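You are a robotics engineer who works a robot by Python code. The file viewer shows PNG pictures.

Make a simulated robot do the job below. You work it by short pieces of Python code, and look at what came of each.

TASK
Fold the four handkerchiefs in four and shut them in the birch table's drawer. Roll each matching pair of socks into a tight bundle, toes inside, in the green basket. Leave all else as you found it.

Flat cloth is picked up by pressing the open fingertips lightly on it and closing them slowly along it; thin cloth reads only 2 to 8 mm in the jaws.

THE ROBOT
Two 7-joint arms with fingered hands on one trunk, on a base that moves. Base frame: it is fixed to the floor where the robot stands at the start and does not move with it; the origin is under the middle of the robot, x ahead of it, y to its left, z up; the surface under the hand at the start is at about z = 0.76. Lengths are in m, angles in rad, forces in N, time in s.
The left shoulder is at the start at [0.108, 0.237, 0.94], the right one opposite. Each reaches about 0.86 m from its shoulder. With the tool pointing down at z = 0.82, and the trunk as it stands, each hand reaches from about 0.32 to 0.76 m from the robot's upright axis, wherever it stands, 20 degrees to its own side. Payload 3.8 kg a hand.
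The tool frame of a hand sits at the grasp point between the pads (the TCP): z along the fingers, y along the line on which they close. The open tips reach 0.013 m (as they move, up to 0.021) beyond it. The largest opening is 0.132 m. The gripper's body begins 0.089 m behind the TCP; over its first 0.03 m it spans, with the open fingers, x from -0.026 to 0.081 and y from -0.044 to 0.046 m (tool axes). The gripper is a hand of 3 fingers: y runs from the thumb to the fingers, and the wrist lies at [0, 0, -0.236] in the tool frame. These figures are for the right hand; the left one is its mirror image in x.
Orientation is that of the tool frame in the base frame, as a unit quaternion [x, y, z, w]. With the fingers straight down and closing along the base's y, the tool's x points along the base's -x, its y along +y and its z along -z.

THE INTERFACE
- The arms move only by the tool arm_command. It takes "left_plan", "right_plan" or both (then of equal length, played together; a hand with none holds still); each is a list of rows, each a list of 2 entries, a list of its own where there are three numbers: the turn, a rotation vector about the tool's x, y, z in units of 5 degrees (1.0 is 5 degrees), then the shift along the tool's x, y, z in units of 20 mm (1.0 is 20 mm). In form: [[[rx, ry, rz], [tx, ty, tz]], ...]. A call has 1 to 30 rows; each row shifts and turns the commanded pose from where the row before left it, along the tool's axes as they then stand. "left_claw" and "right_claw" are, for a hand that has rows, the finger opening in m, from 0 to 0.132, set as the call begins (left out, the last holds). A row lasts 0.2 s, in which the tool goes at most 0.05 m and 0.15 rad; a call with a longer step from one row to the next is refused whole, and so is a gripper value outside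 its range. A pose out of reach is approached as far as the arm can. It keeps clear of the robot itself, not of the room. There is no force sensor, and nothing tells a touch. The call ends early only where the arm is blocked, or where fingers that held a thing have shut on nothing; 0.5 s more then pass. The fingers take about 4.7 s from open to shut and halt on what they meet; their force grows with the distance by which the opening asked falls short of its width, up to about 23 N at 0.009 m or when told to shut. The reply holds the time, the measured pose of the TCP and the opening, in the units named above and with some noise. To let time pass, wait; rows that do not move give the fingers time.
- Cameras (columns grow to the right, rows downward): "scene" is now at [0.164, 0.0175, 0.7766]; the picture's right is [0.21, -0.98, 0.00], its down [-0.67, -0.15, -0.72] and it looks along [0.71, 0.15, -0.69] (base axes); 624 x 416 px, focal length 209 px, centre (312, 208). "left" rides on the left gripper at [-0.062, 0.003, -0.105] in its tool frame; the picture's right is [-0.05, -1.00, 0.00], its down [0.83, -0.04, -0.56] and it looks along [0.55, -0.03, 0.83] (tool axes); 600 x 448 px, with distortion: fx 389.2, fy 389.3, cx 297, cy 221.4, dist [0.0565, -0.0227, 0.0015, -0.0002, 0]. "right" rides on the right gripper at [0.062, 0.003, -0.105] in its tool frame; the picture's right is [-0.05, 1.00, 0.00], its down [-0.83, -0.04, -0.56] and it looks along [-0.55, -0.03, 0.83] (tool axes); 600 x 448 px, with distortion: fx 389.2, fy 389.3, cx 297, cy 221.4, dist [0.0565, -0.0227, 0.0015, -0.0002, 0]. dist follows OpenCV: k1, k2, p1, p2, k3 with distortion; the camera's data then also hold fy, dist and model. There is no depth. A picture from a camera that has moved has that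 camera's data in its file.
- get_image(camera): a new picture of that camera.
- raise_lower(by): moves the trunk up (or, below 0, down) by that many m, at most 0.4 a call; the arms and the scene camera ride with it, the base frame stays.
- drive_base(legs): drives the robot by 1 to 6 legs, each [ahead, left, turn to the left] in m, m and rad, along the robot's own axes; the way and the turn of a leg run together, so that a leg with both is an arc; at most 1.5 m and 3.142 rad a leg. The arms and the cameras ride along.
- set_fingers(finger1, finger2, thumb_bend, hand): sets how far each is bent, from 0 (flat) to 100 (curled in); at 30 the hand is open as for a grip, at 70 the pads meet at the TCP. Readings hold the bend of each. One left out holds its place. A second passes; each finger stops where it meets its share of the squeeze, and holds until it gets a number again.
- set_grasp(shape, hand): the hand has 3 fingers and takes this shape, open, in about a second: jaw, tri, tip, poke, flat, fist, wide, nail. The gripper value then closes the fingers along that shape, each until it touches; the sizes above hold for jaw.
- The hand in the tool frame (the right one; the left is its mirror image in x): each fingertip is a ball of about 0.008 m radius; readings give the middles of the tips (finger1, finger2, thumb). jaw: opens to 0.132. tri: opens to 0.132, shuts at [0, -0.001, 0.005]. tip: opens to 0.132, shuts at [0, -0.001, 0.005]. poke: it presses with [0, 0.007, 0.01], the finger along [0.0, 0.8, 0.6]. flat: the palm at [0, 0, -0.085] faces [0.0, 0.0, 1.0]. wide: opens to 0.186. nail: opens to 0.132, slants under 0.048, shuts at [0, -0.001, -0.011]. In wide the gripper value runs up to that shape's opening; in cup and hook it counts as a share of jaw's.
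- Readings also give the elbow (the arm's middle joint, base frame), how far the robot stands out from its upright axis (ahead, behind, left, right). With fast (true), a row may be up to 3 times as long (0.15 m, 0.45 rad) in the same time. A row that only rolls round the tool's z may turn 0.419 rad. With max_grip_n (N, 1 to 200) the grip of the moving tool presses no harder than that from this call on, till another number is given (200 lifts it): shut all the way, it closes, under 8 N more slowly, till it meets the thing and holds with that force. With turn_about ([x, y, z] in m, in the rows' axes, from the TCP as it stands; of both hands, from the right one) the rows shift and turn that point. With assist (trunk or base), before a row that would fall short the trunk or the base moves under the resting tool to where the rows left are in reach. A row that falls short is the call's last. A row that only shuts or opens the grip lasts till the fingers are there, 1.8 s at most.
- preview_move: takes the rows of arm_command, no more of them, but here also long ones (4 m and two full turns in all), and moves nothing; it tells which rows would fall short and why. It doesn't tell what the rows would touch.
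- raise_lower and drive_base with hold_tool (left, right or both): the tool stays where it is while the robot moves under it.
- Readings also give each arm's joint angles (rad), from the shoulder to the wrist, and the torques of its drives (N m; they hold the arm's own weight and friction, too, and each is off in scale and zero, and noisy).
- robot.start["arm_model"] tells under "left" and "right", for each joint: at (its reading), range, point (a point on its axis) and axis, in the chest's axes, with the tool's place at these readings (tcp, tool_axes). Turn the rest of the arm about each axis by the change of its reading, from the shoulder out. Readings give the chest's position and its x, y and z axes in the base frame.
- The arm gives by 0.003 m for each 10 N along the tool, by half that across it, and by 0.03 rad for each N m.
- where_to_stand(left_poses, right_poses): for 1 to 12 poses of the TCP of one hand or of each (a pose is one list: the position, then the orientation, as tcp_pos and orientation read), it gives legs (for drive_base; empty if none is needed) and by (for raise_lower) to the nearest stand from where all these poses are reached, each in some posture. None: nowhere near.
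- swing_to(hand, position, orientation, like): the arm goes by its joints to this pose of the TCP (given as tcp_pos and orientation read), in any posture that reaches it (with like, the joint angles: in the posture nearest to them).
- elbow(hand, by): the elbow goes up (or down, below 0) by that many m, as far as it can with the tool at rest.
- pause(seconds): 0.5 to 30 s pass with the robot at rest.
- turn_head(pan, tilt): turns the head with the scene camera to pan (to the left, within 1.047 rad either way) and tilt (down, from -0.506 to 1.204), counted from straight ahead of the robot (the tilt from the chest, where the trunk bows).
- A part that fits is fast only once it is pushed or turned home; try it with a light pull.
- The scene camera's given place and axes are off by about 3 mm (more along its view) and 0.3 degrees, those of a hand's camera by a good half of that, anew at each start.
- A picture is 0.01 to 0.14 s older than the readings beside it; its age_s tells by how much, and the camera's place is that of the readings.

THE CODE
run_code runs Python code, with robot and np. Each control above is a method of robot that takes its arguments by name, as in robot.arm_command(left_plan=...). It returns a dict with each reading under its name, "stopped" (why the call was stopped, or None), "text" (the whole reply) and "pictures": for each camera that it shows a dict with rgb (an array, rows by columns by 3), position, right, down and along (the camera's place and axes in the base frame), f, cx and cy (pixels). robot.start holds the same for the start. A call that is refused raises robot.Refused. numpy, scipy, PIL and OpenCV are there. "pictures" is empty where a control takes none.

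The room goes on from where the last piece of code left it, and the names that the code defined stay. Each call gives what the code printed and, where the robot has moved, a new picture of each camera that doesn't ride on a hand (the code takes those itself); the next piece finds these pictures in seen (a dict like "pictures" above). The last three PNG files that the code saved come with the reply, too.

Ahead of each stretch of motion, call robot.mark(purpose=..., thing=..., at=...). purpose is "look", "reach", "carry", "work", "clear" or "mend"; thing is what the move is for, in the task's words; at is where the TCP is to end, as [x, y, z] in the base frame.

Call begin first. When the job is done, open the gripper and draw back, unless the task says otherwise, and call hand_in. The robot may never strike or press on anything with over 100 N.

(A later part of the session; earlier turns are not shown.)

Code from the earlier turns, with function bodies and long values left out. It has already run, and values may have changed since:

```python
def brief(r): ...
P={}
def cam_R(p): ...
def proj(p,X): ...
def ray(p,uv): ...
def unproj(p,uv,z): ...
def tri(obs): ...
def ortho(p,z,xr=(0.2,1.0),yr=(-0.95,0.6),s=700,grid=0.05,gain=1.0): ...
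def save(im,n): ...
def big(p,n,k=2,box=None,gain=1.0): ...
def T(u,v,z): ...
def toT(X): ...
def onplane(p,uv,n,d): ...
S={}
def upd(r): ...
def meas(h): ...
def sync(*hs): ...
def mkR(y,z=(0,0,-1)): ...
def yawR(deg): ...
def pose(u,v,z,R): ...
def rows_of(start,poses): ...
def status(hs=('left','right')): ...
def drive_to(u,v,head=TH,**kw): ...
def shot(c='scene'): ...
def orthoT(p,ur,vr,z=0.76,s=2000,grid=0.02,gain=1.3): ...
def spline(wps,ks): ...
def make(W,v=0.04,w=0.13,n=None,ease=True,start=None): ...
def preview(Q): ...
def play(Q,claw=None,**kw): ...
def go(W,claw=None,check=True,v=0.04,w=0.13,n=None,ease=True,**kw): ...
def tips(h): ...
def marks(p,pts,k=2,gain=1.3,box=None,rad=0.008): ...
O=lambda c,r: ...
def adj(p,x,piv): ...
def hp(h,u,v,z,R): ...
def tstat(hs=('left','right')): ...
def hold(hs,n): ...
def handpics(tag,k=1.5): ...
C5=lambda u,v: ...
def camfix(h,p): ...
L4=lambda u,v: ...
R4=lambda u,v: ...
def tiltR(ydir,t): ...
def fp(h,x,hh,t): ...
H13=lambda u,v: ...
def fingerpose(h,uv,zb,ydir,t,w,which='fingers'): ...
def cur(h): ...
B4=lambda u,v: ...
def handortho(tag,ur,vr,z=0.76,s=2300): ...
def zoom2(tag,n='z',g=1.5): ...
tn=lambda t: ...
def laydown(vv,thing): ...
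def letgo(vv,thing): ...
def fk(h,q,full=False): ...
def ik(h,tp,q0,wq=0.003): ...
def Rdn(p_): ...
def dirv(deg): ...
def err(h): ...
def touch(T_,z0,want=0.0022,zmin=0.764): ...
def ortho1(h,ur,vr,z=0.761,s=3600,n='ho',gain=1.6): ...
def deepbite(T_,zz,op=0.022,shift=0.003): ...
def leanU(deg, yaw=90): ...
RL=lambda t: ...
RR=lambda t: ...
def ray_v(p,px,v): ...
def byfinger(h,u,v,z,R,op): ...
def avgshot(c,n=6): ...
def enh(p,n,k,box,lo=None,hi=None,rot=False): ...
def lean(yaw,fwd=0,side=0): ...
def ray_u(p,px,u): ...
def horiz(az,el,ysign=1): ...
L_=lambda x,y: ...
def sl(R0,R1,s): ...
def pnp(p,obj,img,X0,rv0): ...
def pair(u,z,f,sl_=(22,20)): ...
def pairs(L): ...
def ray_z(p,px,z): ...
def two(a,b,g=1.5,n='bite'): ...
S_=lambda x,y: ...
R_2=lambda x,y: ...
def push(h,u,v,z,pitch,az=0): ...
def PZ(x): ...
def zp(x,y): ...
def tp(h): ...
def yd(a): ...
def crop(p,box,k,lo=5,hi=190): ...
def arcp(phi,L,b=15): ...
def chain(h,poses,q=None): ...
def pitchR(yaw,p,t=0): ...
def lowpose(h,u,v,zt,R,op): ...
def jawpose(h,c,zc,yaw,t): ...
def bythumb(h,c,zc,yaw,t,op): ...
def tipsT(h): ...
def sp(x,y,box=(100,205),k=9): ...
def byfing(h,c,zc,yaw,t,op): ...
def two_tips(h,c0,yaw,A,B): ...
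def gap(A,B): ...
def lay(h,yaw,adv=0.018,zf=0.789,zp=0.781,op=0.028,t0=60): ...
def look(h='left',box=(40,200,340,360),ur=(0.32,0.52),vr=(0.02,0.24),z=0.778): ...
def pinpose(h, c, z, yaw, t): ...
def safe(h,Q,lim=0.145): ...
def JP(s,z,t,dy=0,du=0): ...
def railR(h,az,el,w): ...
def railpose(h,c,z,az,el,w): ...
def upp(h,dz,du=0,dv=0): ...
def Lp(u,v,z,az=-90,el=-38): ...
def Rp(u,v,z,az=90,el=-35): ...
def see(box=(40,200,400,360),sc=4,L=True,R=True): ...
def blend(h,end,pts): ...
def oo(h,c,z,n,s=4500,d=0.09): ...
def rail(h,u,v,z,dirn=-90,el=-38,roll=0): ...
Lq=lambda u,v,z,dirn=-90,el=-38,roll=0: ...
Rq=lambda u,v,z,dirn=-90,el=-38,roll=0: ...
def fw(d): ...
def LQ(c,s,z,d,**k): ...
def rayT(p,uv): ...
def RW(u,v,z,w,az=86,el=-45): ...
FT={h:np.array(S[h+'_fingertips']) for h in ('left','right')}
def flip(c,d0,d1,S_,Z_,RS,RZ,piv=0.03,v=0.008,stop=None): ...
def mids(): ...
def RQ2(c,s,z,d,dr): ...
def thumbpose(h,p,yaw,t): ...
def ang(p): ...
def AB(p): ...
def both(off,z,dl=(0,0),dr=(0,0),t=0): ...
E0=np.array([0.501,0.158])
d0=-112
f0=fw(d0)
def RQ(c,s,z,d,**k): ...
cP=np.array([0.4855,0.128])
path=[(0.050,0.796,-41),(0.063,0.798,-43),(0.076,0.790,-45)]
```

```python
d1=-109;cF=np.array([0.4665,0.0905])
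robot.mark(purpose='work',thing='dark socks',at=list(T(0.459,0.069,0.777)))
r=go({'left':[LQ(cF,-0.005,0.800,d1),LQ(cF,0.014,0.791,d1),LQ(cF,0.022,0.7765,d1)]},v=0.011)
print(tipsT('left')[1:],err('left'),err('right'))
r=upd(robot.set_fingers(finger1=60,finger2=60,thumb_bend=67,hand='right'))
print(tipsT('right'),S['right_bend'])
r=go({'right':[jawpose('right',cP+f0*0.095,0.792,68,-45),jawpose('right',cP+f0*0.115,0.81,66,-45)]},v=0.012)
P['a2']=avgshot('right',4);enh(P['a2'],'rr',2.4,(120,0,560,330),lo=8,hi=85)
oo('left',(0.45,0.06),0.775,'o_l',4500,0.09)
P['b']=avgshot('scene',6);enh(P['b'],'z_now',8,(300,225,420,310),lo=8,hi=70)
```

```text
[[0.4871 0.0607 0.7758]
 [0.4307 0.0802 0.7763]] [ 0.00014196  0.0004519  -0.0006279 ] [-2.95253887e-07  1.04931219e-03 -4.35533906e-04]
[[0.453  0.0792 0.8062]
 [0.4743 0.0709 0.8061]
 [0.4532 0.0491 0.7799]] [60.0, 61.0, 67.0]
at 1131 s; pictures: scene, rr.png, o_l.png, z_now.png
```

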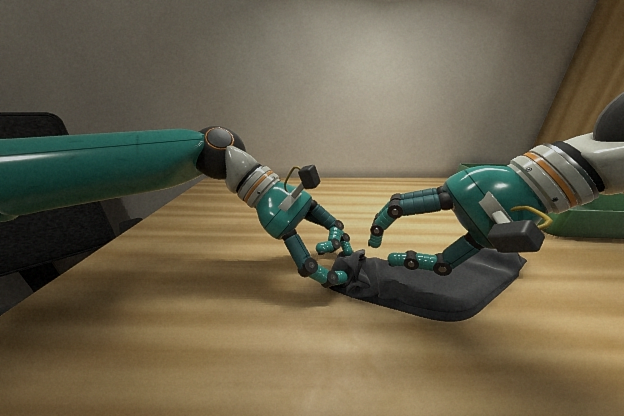

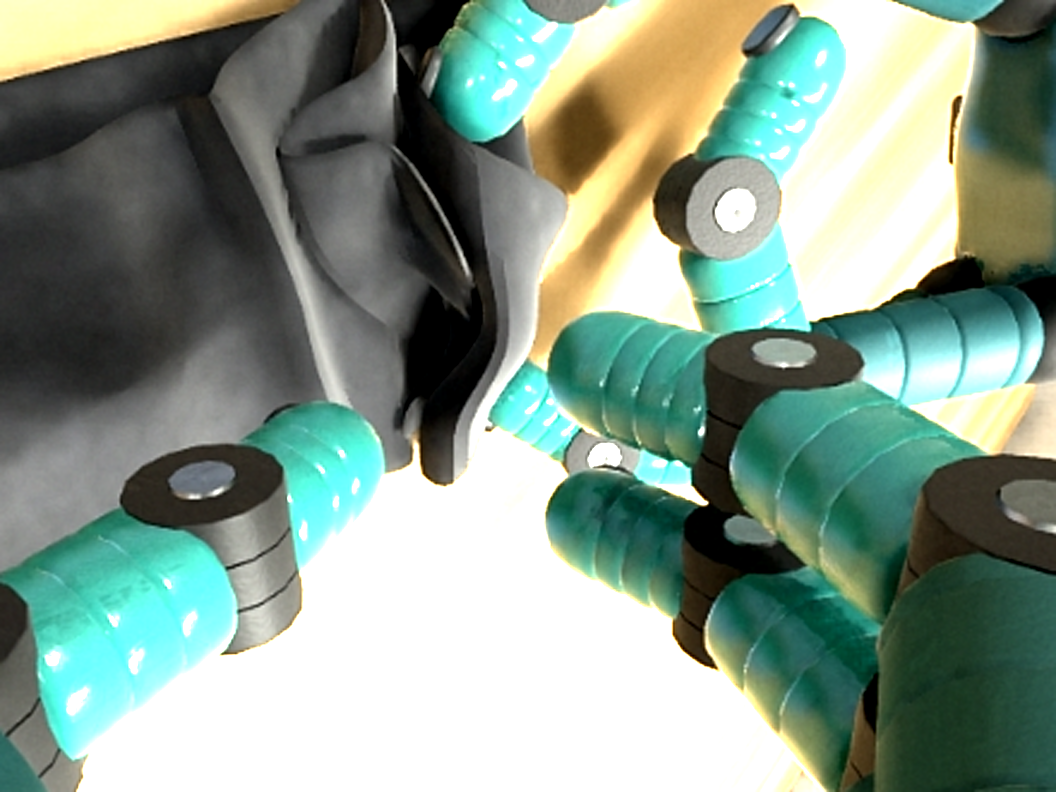

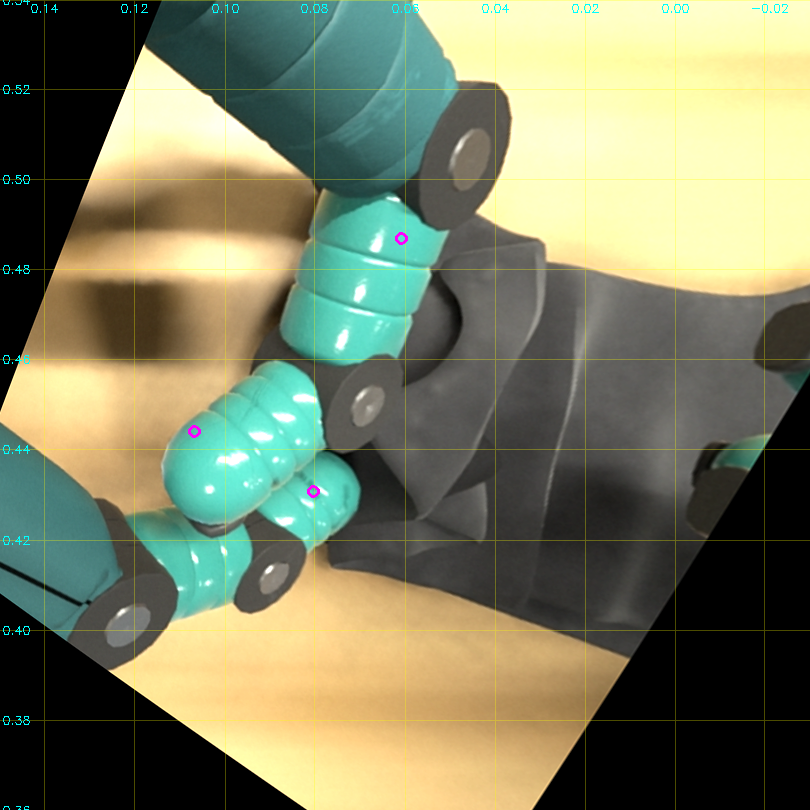

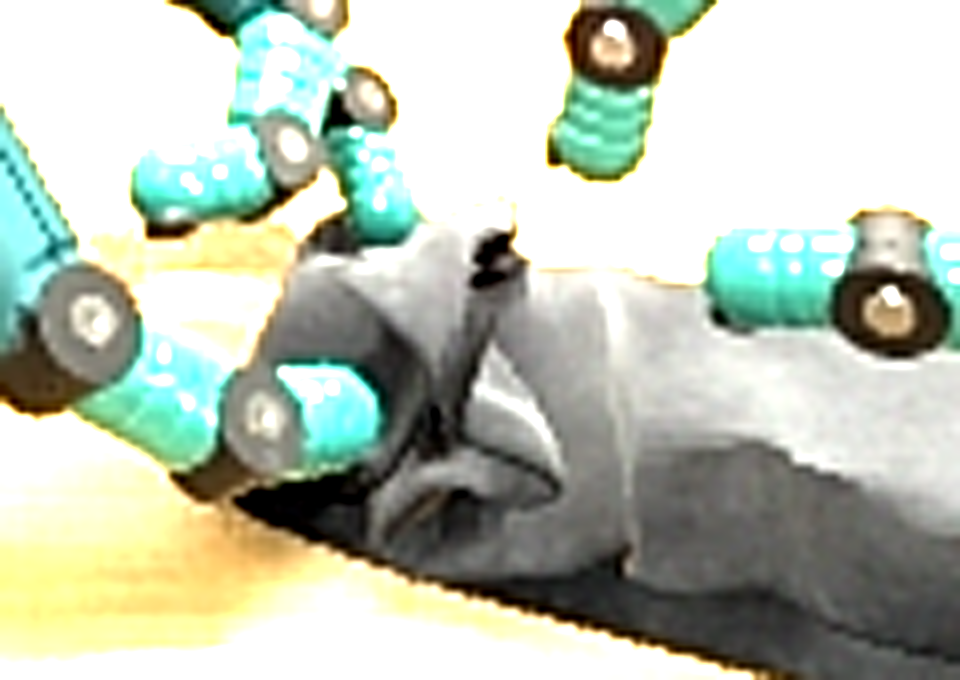

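```python
r=upd(robot.set_fingers(finger1=100,finger2=69,thumb_bend=65,hand='right'))
FT['right'][1:]=np.array(S['right_fingertips'])[1:];print(FT['right'],S['right_bend'])
pre=RQ(cF,0.050,0.812,d1)
r=go({'right':[pre]},v=0.02,w=0.14)
print(np.array(S['right_fingertips']),S['right_bend']);FT['right']=np.array(S['right_fingertips']);FT['left']=np.array(S['left_fingertips'])
print(tipsT('right'),err('right'))
P['a2']=avgshot('right',3);enh(P['a2'],'rr',1.6,(0,0,600,448),lo=8,hi=95)
oo('right',(0.45,0.05),0.778,'o_r',4500,0.09)
```

```text
[[ 0.0127 -0.0209 -0.0439]
 [-0.0126  0.0095  0.0061]
 [ 0.0007 -0.0177  0.0038]] [85.0, 69.0, 65.0]
[[ 0.0124 -0.0217 -0.044 ]
 [-0.0126  0.0095  0.0061]
 [ 0.0001 -0.0108 -0.0018]] [100.0, 69.0, 66.0]
[[0.4138 0.0232 0.8475]
 [0.4644 0.0392 0.8115]
 [0.4404 0.0441 0.8173]] [-0.00011675  0.00095087 -0.00041995]
at 1135 s; pictures: scene, rr.png, o_r.png
```

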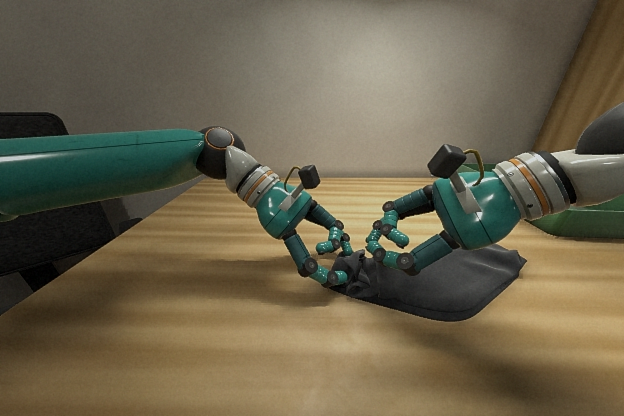

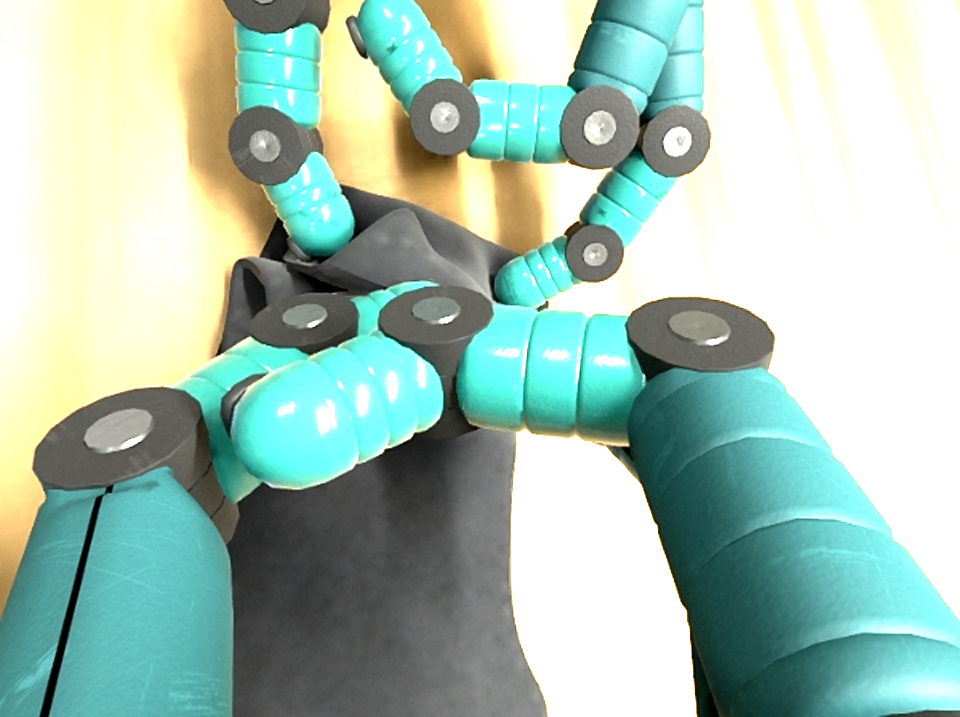

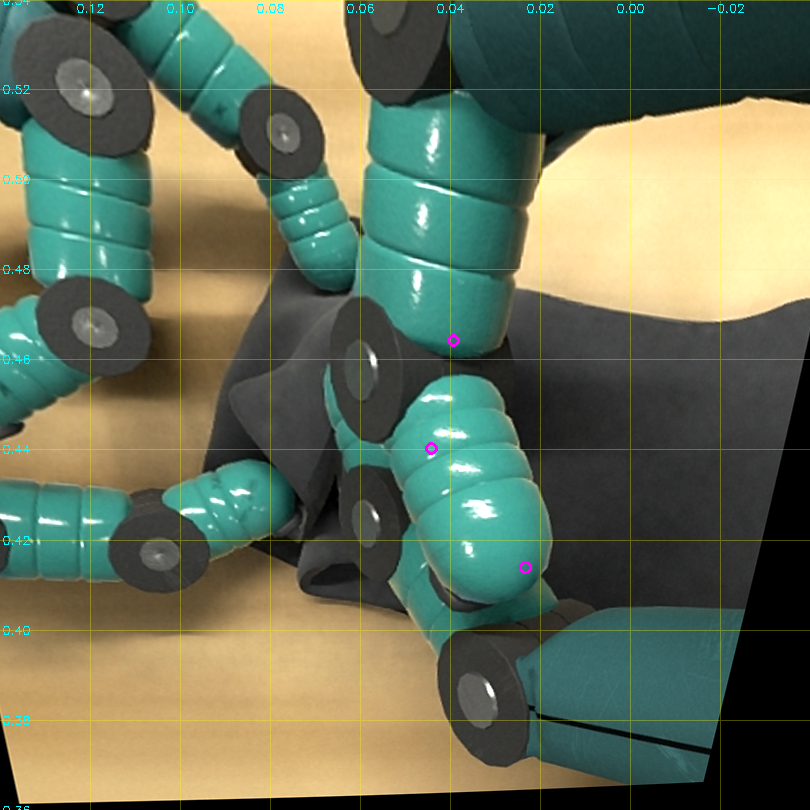

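```python
r=upd(robot.set_fingers(thumb_bend=64.5,hand='right'))
print(np.array(S['right_fingertips']),S['right_bend'])
FT['right']=np.array(S['right_fingertips']);print(FT['left'])
```

```text
[[ 0.0124 -0.0217 -0.044 ]
 [-0.0126  0.0095  0.0061]
 [ 0.0003 -0.012  -0.0017]] [100.0, 69.0, 65.0]
[[-0.0119 -0.0219 -0.0436]
 [ 0.0124  0.0279  0.0063]
 [-0.0004 -0.0303  0.0038]]
at 1136 s; pictures: scene
```

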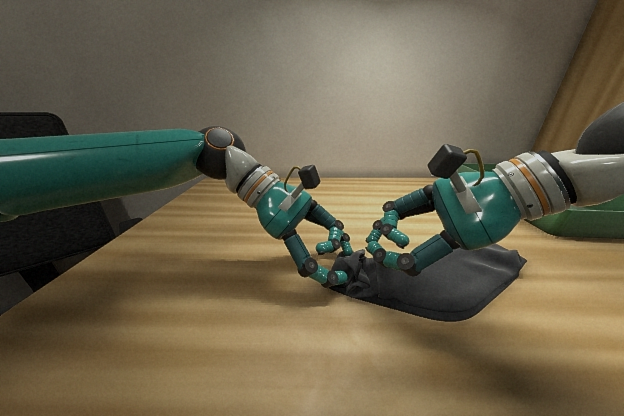

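```python
r=upd(robot.set_fingers(thumb_bend=56,hand='right'))
FT['right']=np.array(S['right_fingertips']);print(FT['right'],S['right_bend'],np.linalg.norm(FT['right'][1]-FT['right'][2]))
print(preview(make({'right':[RQ(cF,0.042,0.803,d1),RQ(cF,0.038,0.780,d1)]}))[:100])
```

```text
[[ 0.0124 -0.0217 -0.044 ]
 [-0.0126  0.0095  0.0061]
 [ 0.0005 -0.0232 -0.0009]] [100.0, 69.0, 58.0] 0.03591517785003995
every row is in reach
right fingertips at the last pose, as now bent (base frame): [[0.417, -0.04, 0
at 1137 s; pictures: scene
```

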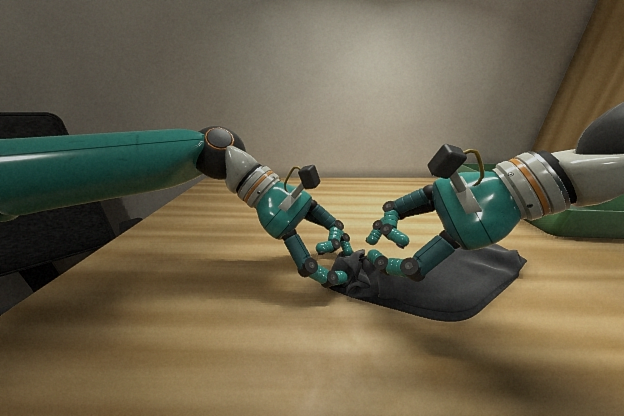

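```python
robot.mark(purpose='work',thing='dark socks',at=list(T(0.454,0.054,0.78)))
r=go({'right':[RQ(cF,0.040,0.808,d1),RQ(cF,0.037,0.795,d1),RQ(cF,0.038,0.7795,d1)]},v=0.010)
print(np.array(S['right_fingertips']),tipsT('right'),err('right'),err('left'))
P['a2']=avgshot('right',3);enh(P['a2'],'rr',1.6,(0,0,600,448),lo=8,hi=95)
oo('left',(0.45,0.06),0.775,'o_l',4500,0.09)
P['b']=avgshot('scene',6);enh(P['b'],'z_now',8,(300,225,420,310),lo=8,hi=70)
```

```text
[[ 0.0124 -0.0217 -0.044 ]
 [-0.0126  0.0095  0.0061]
 [ 0.0005 -0.0232 -0.0009]] [[0.4179 0.0407 0.8137]
 [0.4711 0.0496 0.7791]
 [0.4371 0.0613 0.7789]] [-3.03416537e-05  8.57180576e-04 -4.95969710e-04] [ 0.00020777  0.00066561 -0.0007279 ]
at 1138 s; pictures: scene, rr.png, o_l.png, z_now.png
```

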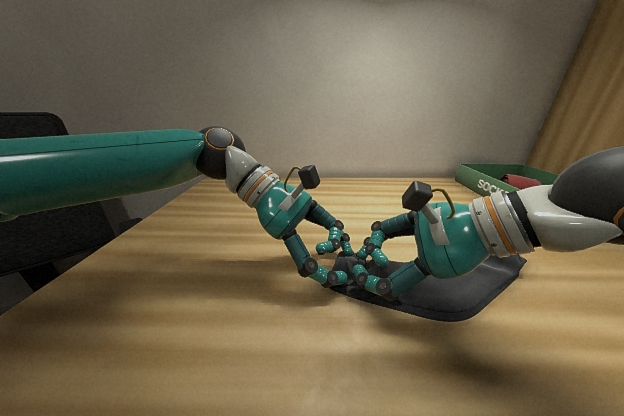

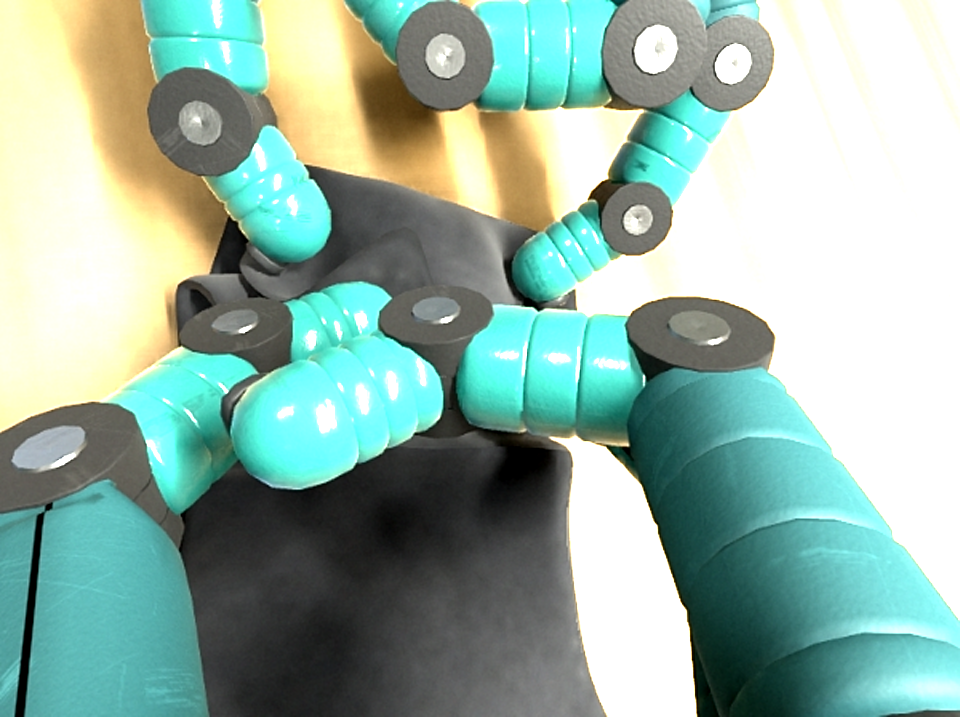

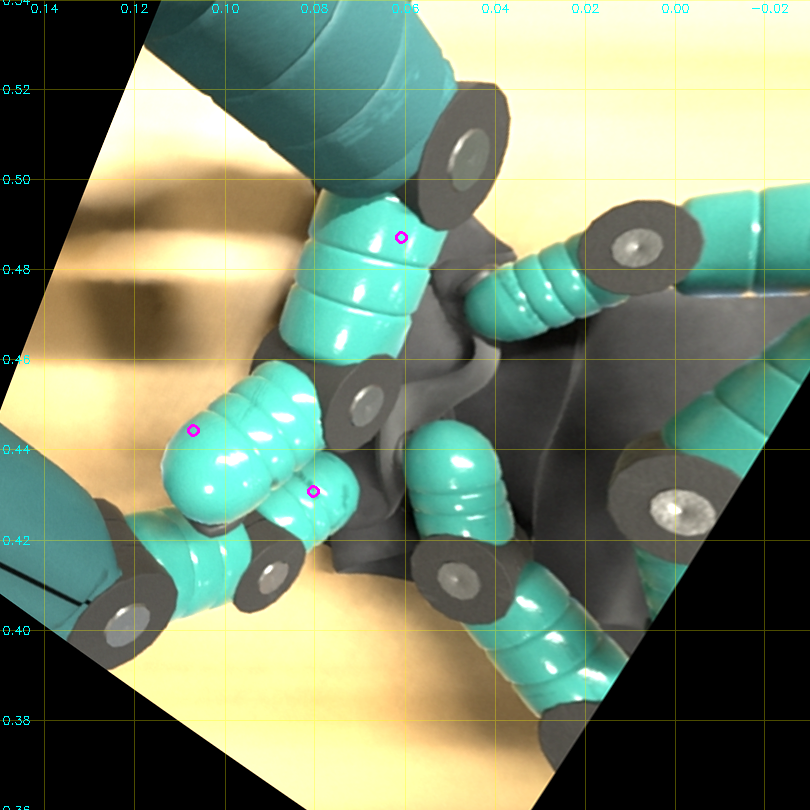

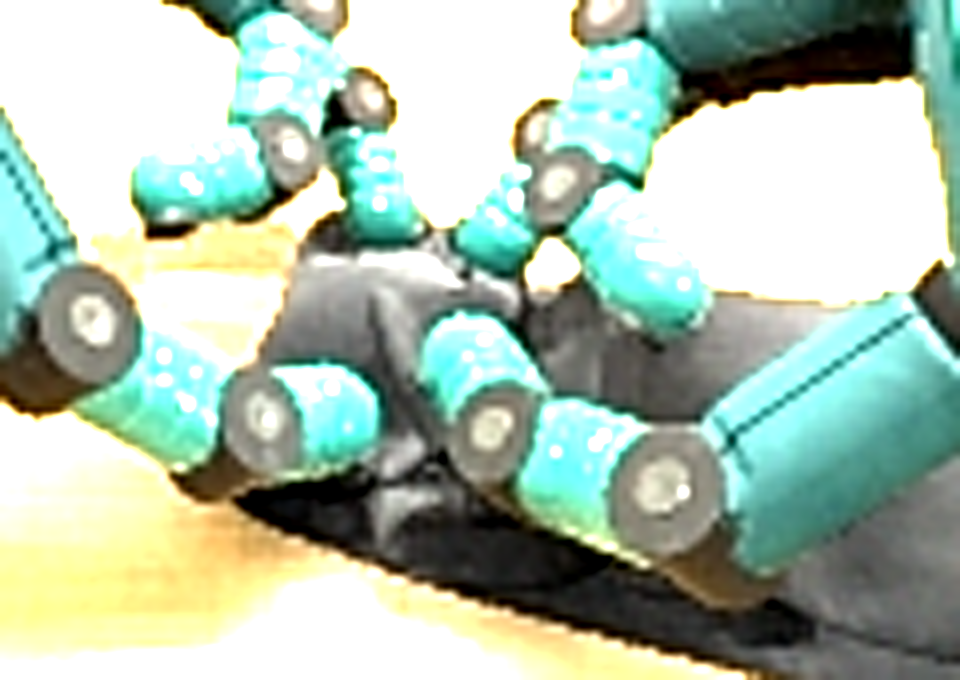

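```python
cm=np.array([0.4572,0.0578])
r=go({'right':[Rq(0.455,0.056,0.790,-112),Rq(cm[0],cm[1]+0.001,0.790,-120),Rq(cm[0],cm[1],0.7795,-120)]},v=0.008,w=0.08)
print(tipsT('right')[1:],tipsT('left')[1:],err('right'),err('left'))
P['a2']=avgshot('right',3);enh(P['a2'],'rr',1.6,(0,0,600,448),lo=8,hi=95)
oo('left',(0.45,0.06),0.775,'o_l',4500,0.09)
P['b']=avgshot('scene',6);enh(P['b'],'z_now',8,(300,225,420,310),lo=8,hi=70)
```

```text
[[0.4724 0.0502 0.7796]
 [0.4413 0.0682 0.7796]] [[0.4871 0.0609 0.7757]
 [0.4308 0.0804 0.7762]] [-0.00039318  0.00143956  0.00010403] [ 0.00020777  0.00066561 -0.0007279 ]
at 1140 s; pictures: scene, rr.png, o_l.png, z_now.png
```

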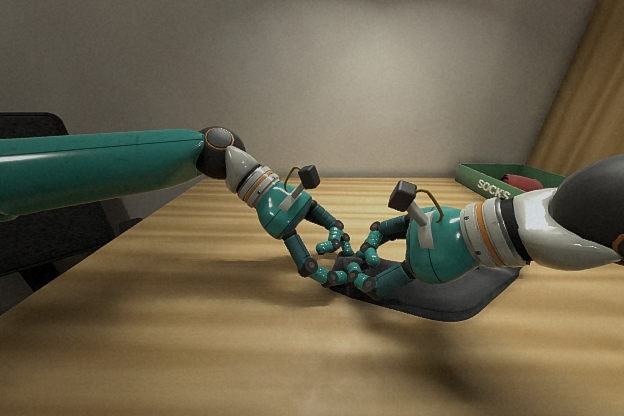

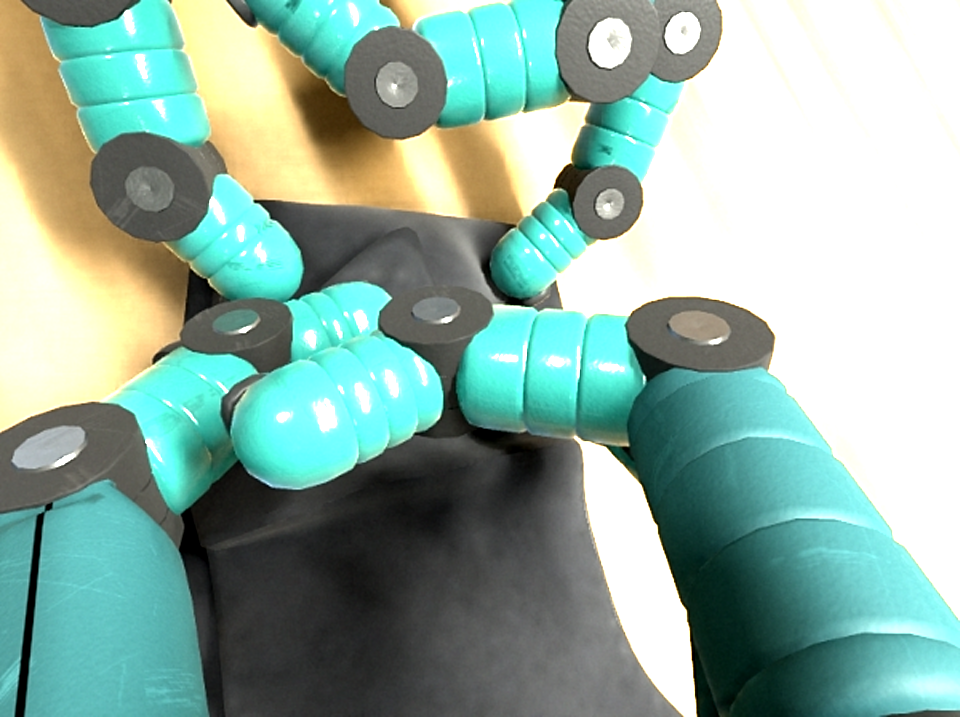

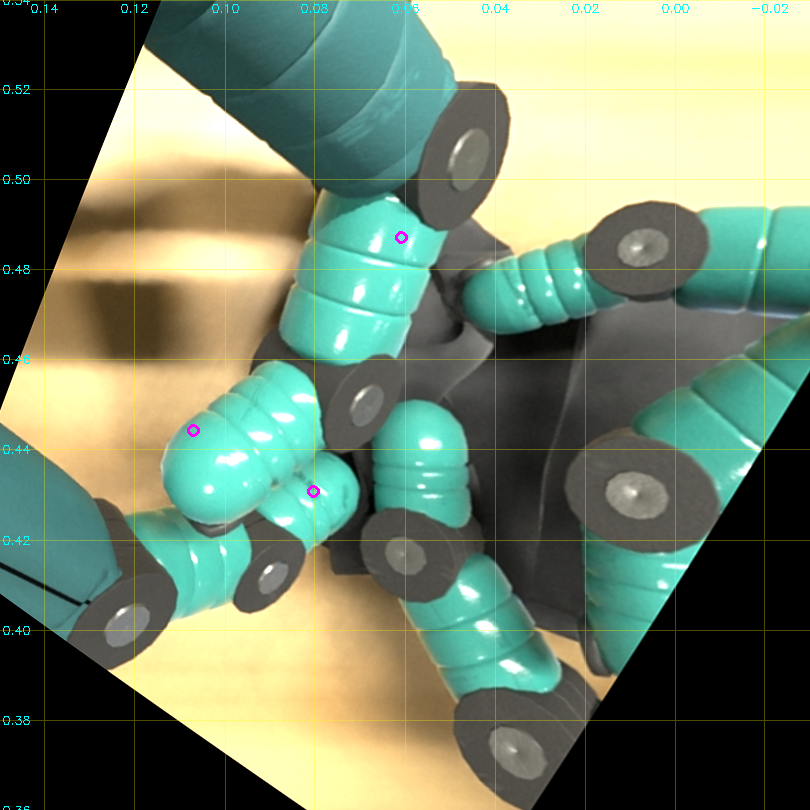

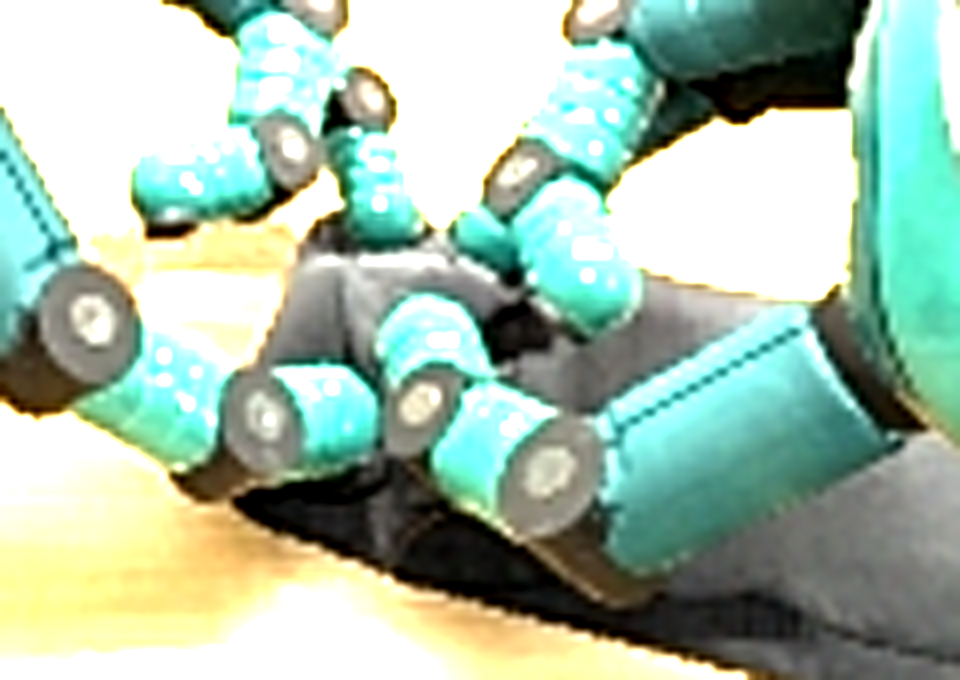

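```python
r=go({'left':[LQ(cF,0.018,0.789,d1),LQ(cF,-0.002,0.794,d1),LQ(cF,-0.020,0.784,d1),LQ(cF,-0.019,0.7695,d1)]},v=0.012)
print(tipsT('right')[1:],tipsT('left')[1:],err('right'),err('left'))
P['a2']=avgshot('right',3);enh(P['a2'],'rr',1.6,(0,0,600,448),lo=8,hi=95)
oo('left',(0.455,0.07),0.772,'o_l',4500,0.09)
P['b']=avgshot('scene',6);enh(P['b'],'z_now',8,(290,225,410,310),lo=8,hi=70)
```

```text
[[0.4724 0.0502 0.7797]
 [0.4413 0.0682 0.7797]] [[0.5006 0.1    0.7693]
 [0.4457 0.1184 0.769 ]] [-0.00039318  0.00143956  0.00020403] [-0.00032023  0.00128114 -0.00022416]
at 1142 s; pictures: scene, rr.png, o_l.png, z_now.png
```

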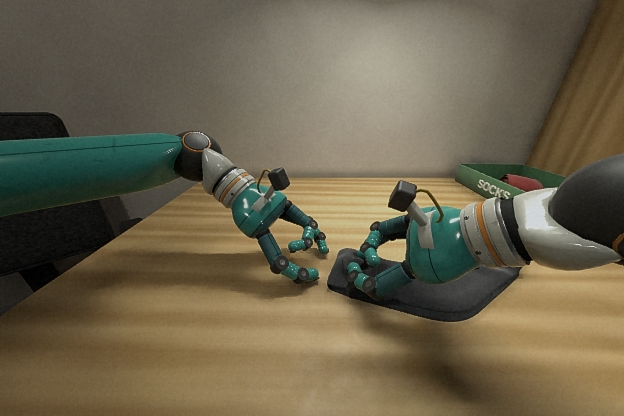

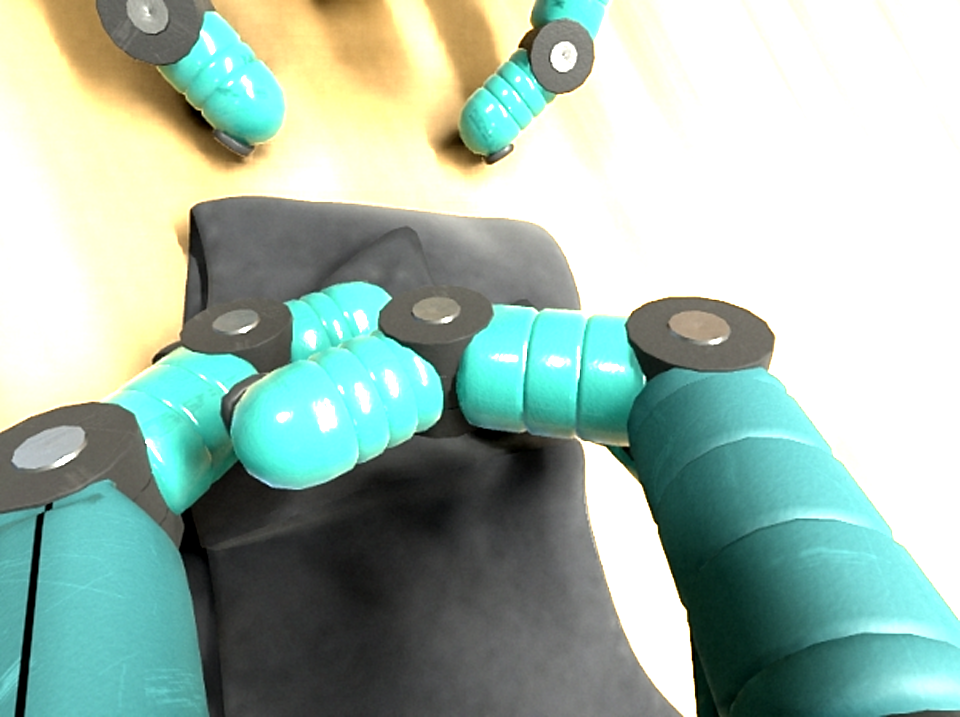

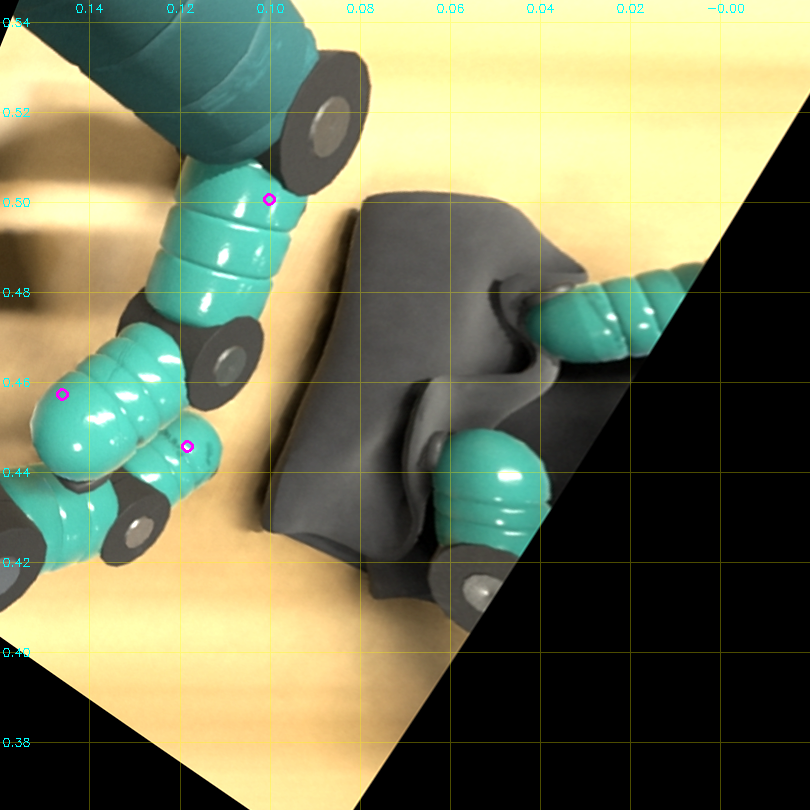

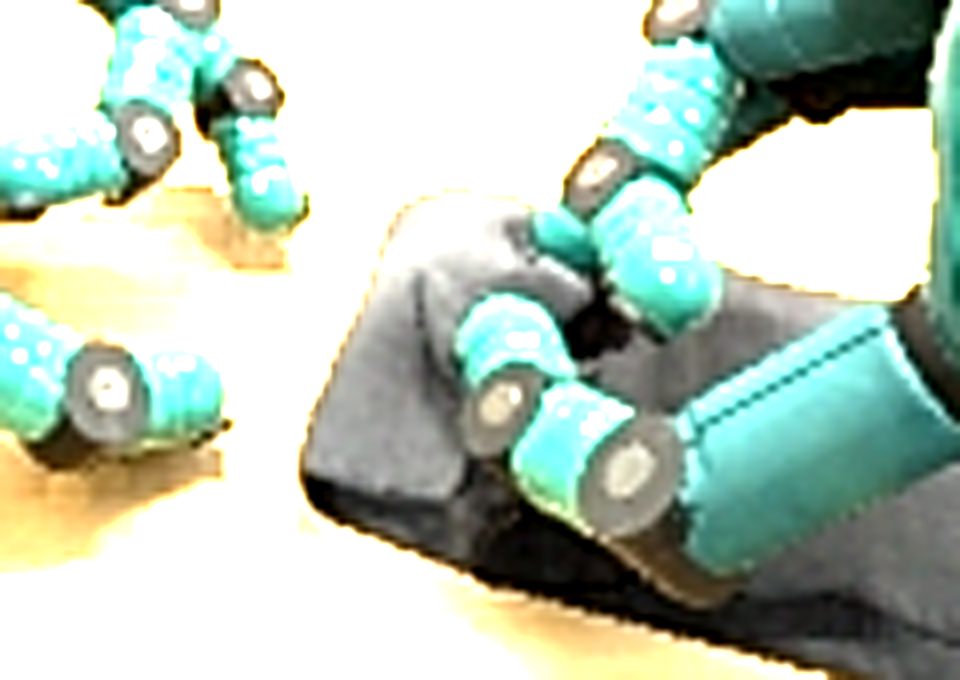

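```python
def RQ(c,s,z,d,**k): p=np.array(c)+fw(d)*s;return Rq(p[0],p[1],z,max(min(d,-56),-116),**k)
robot.mark(purpose='work',thing='dark socks',at=list(T(0.448,0.035,0.795)))
c=np.array([0.4550,0.0590])
flip(c,-109,-108,[-0.034,-0.028,-0.021,-0.012,0.000,0.012,0.021],[0.7693,0.774,0.783,0.792,0.797,0.798,0.796],
     [None,None,None,0.007,0.021,0.036,0.050],[0,0,0,0.781,0.780,0.779,0.780],piv=0.03)
P['a2']=avgshot('right',3);enh(P['a2'],'rr',1.6,(0,0,600,448),lo=8,hi=95)
P['a']=avgshot('left',3);enh(P['a'],'ll',1.6,(0,0,600,448),lo=8,hi=110)
P['b']=avgshot('scene',6);enh(P['b'],'z_now',8,(320,225,440,315),lo=8,hi=70)
```

```text
[[0.4767 0.03   0.796 ]
 [0.4215 0.0475 0.7957]] [[0.4561 0.0065 0.7795]
 [0.4219 0.0176 0.7795]] [-2.40119364e-05  7.13452865e-04 -2.41641459e-05] [-0.00036611  0.00113874 -0.00049597]
at 1146 s; pictures: scene, rr.png, ll.png, z_now.png
```

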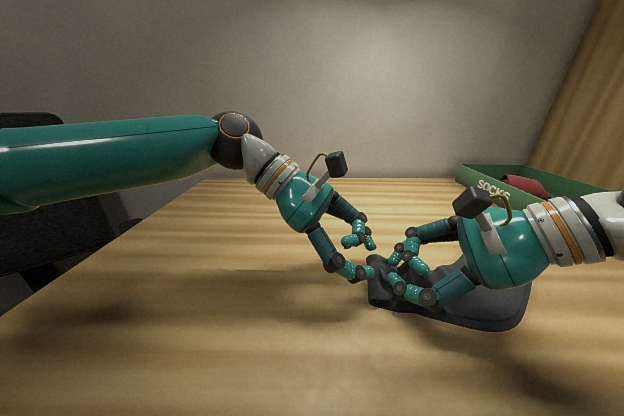

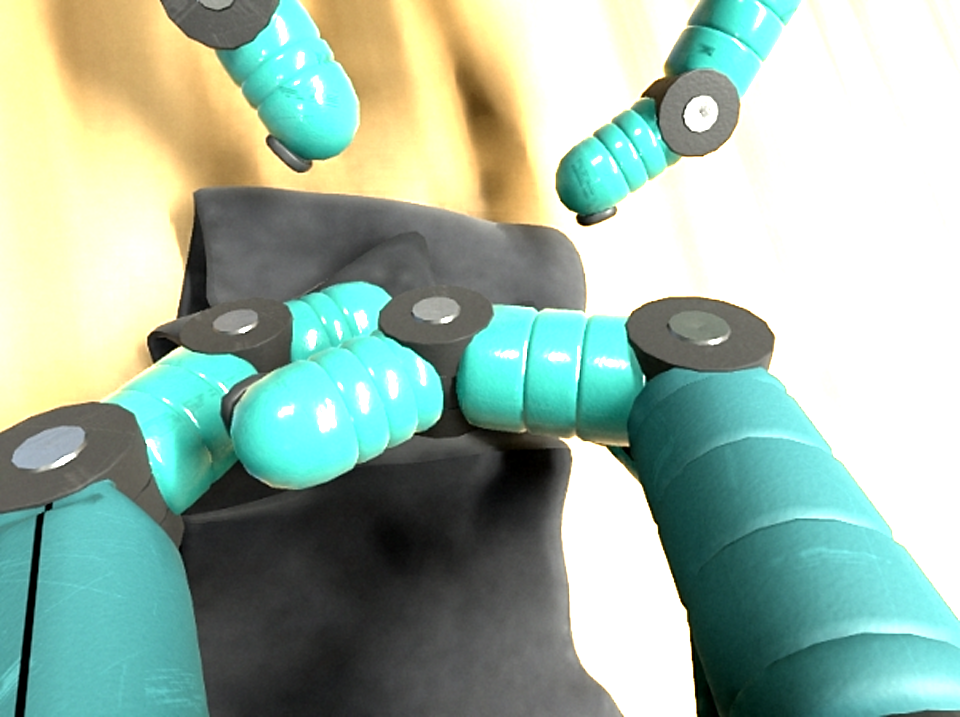

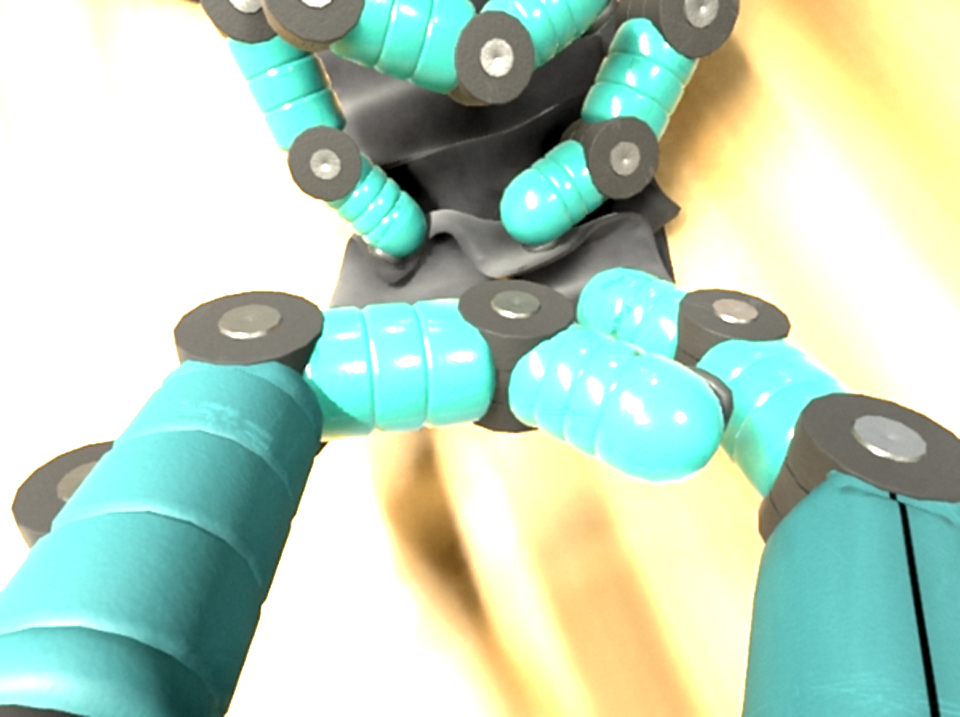

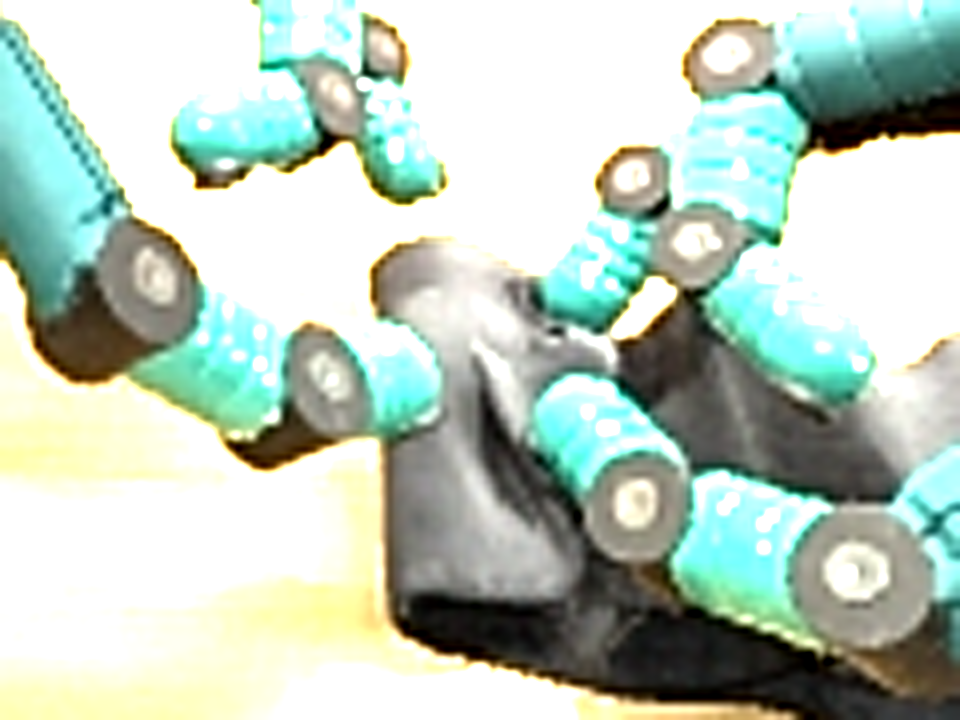

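```python
robot.mark(purpose='mend',thing='dark socks',at=list(T(0.455,0.06,0.77)))
c=np.array([0.4385,0.0125])
r=go({'left':[LQ(c,-0.045,0.792,-108),LQ(c,-0.055,0.781,-108),LQ(c,-0.052,0.7688,-108)]},v=0.012)
print(tipsT('right')[1:],tipsT('left')[1:],err('right'),err('left'))
oo('left',(0.44,0.025),0.768,'o_l',4500,0.09)
P['b']=avgshot('scene',6);enh(P['b'],'z_now',4.5,(325,215,555,345),lo=8,hi=90)
im=orthoT(P['b'],(0.33,0.60),(-0.32,0.12),z=0.762,s=2300,grid=0.02,gain=1.7);save(im,'o_s')
```

```text
[[0.4564 0.0066 0.78  ]
 [0.4222 0.0177 0.78  ]] [[0.483  0.0543 0.7693]
 [0.4278 0.0717 0.769 ]] [-7.01789285e-05  1.18800001e-03  4.03028976e-06] [5.33088902e-05 1.55372820e-03 4.75835854e-04]
at 1148 s; pictures: scene, o_l.png, z_now.png, o_s.png
```

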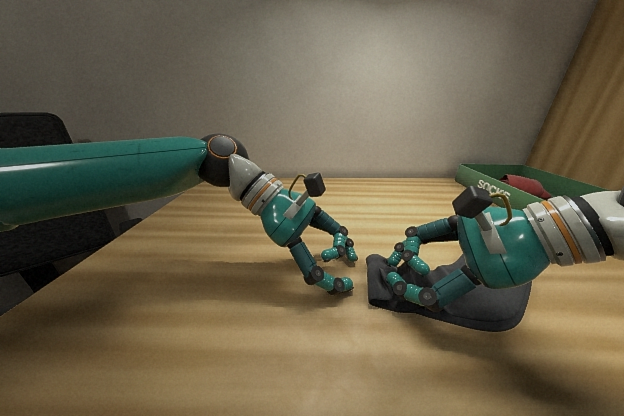

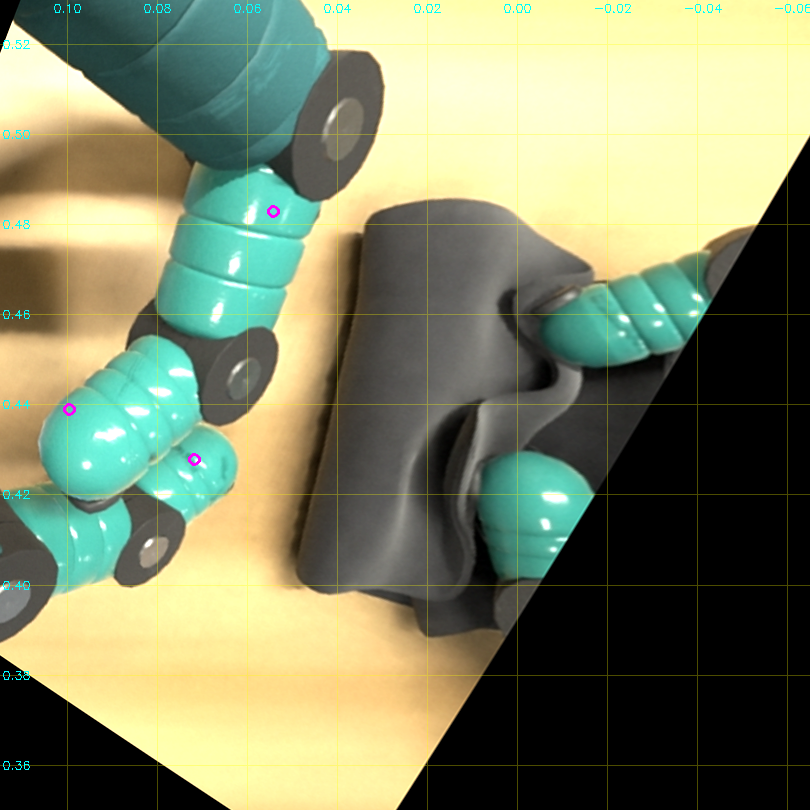

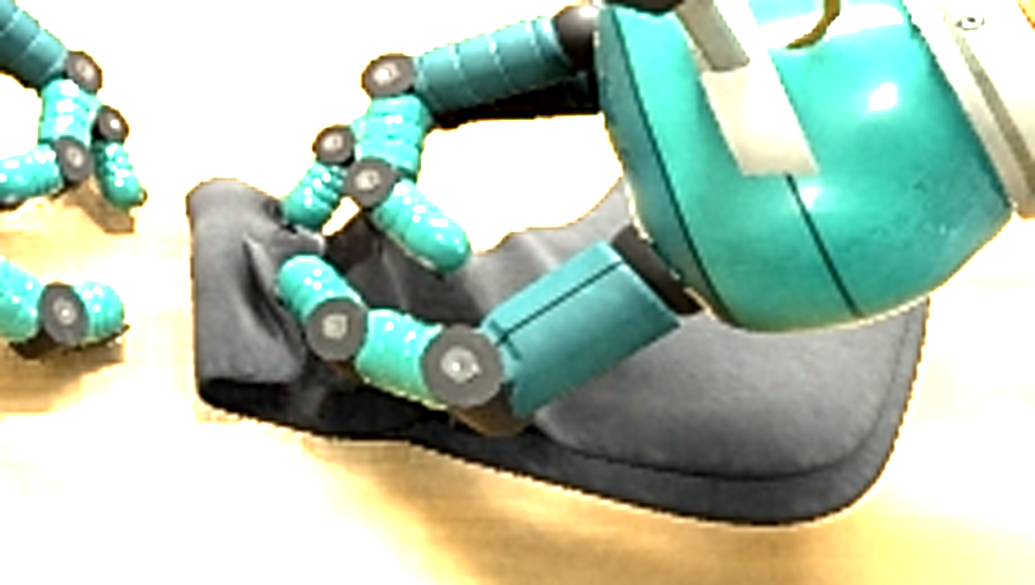

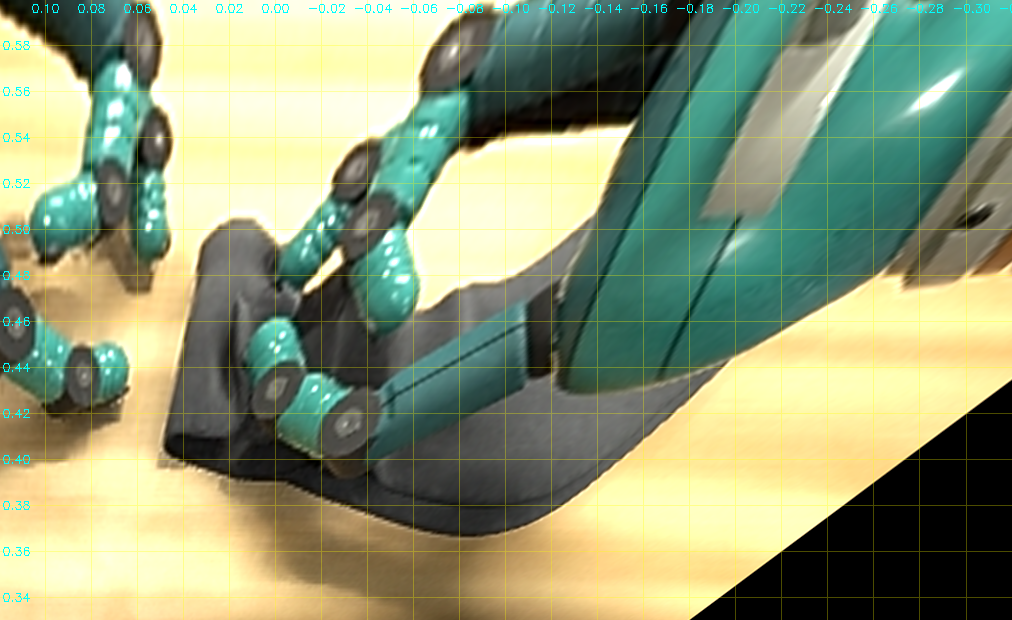

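```python
c2=c-fw(-106)*0.036
r=go({'left':[LQ(c+fw(-12)*-0.004,-0.068,0.772,-105),LQ(c2+fw(-12)*-0.004,-0.050,0.7688,-103)],'right':[RQ(c,-0.018,0.7792,-108),RQ(c2,0,0.7792,-108)]},v=0.010)
print(tipsT('right')[1:],tipsT('left')[1:],err('right'),err('left'))
oo('left',(0.45,0.06),0.768,'o_l',4500,0.09)
P['b']=avgshot('scene',6);enh(P['b'],'z_now',4.5,(305,215,535,345),lo=8,hi=90)
im=orthoT(P['b'],(0.33,0.60),(-0.30,0.14),z=0.762,s=2300,grid=0.02,gain=1.7);save(im,'o_s')
```

```text
[[0.4647 0.043  0.7787]
 [0.4306 0.0542 0.7787]] [[0.4846 0.0903 0.7694]
 [0.4281 0.1029 0.7693]] [-0.00078368  0.00149512 -0.00049597] [-0.00019937  0.00038022  0.00067584]
at 1149 s; pictures: scene, o_l.png, z_now.png, o_s.png
```

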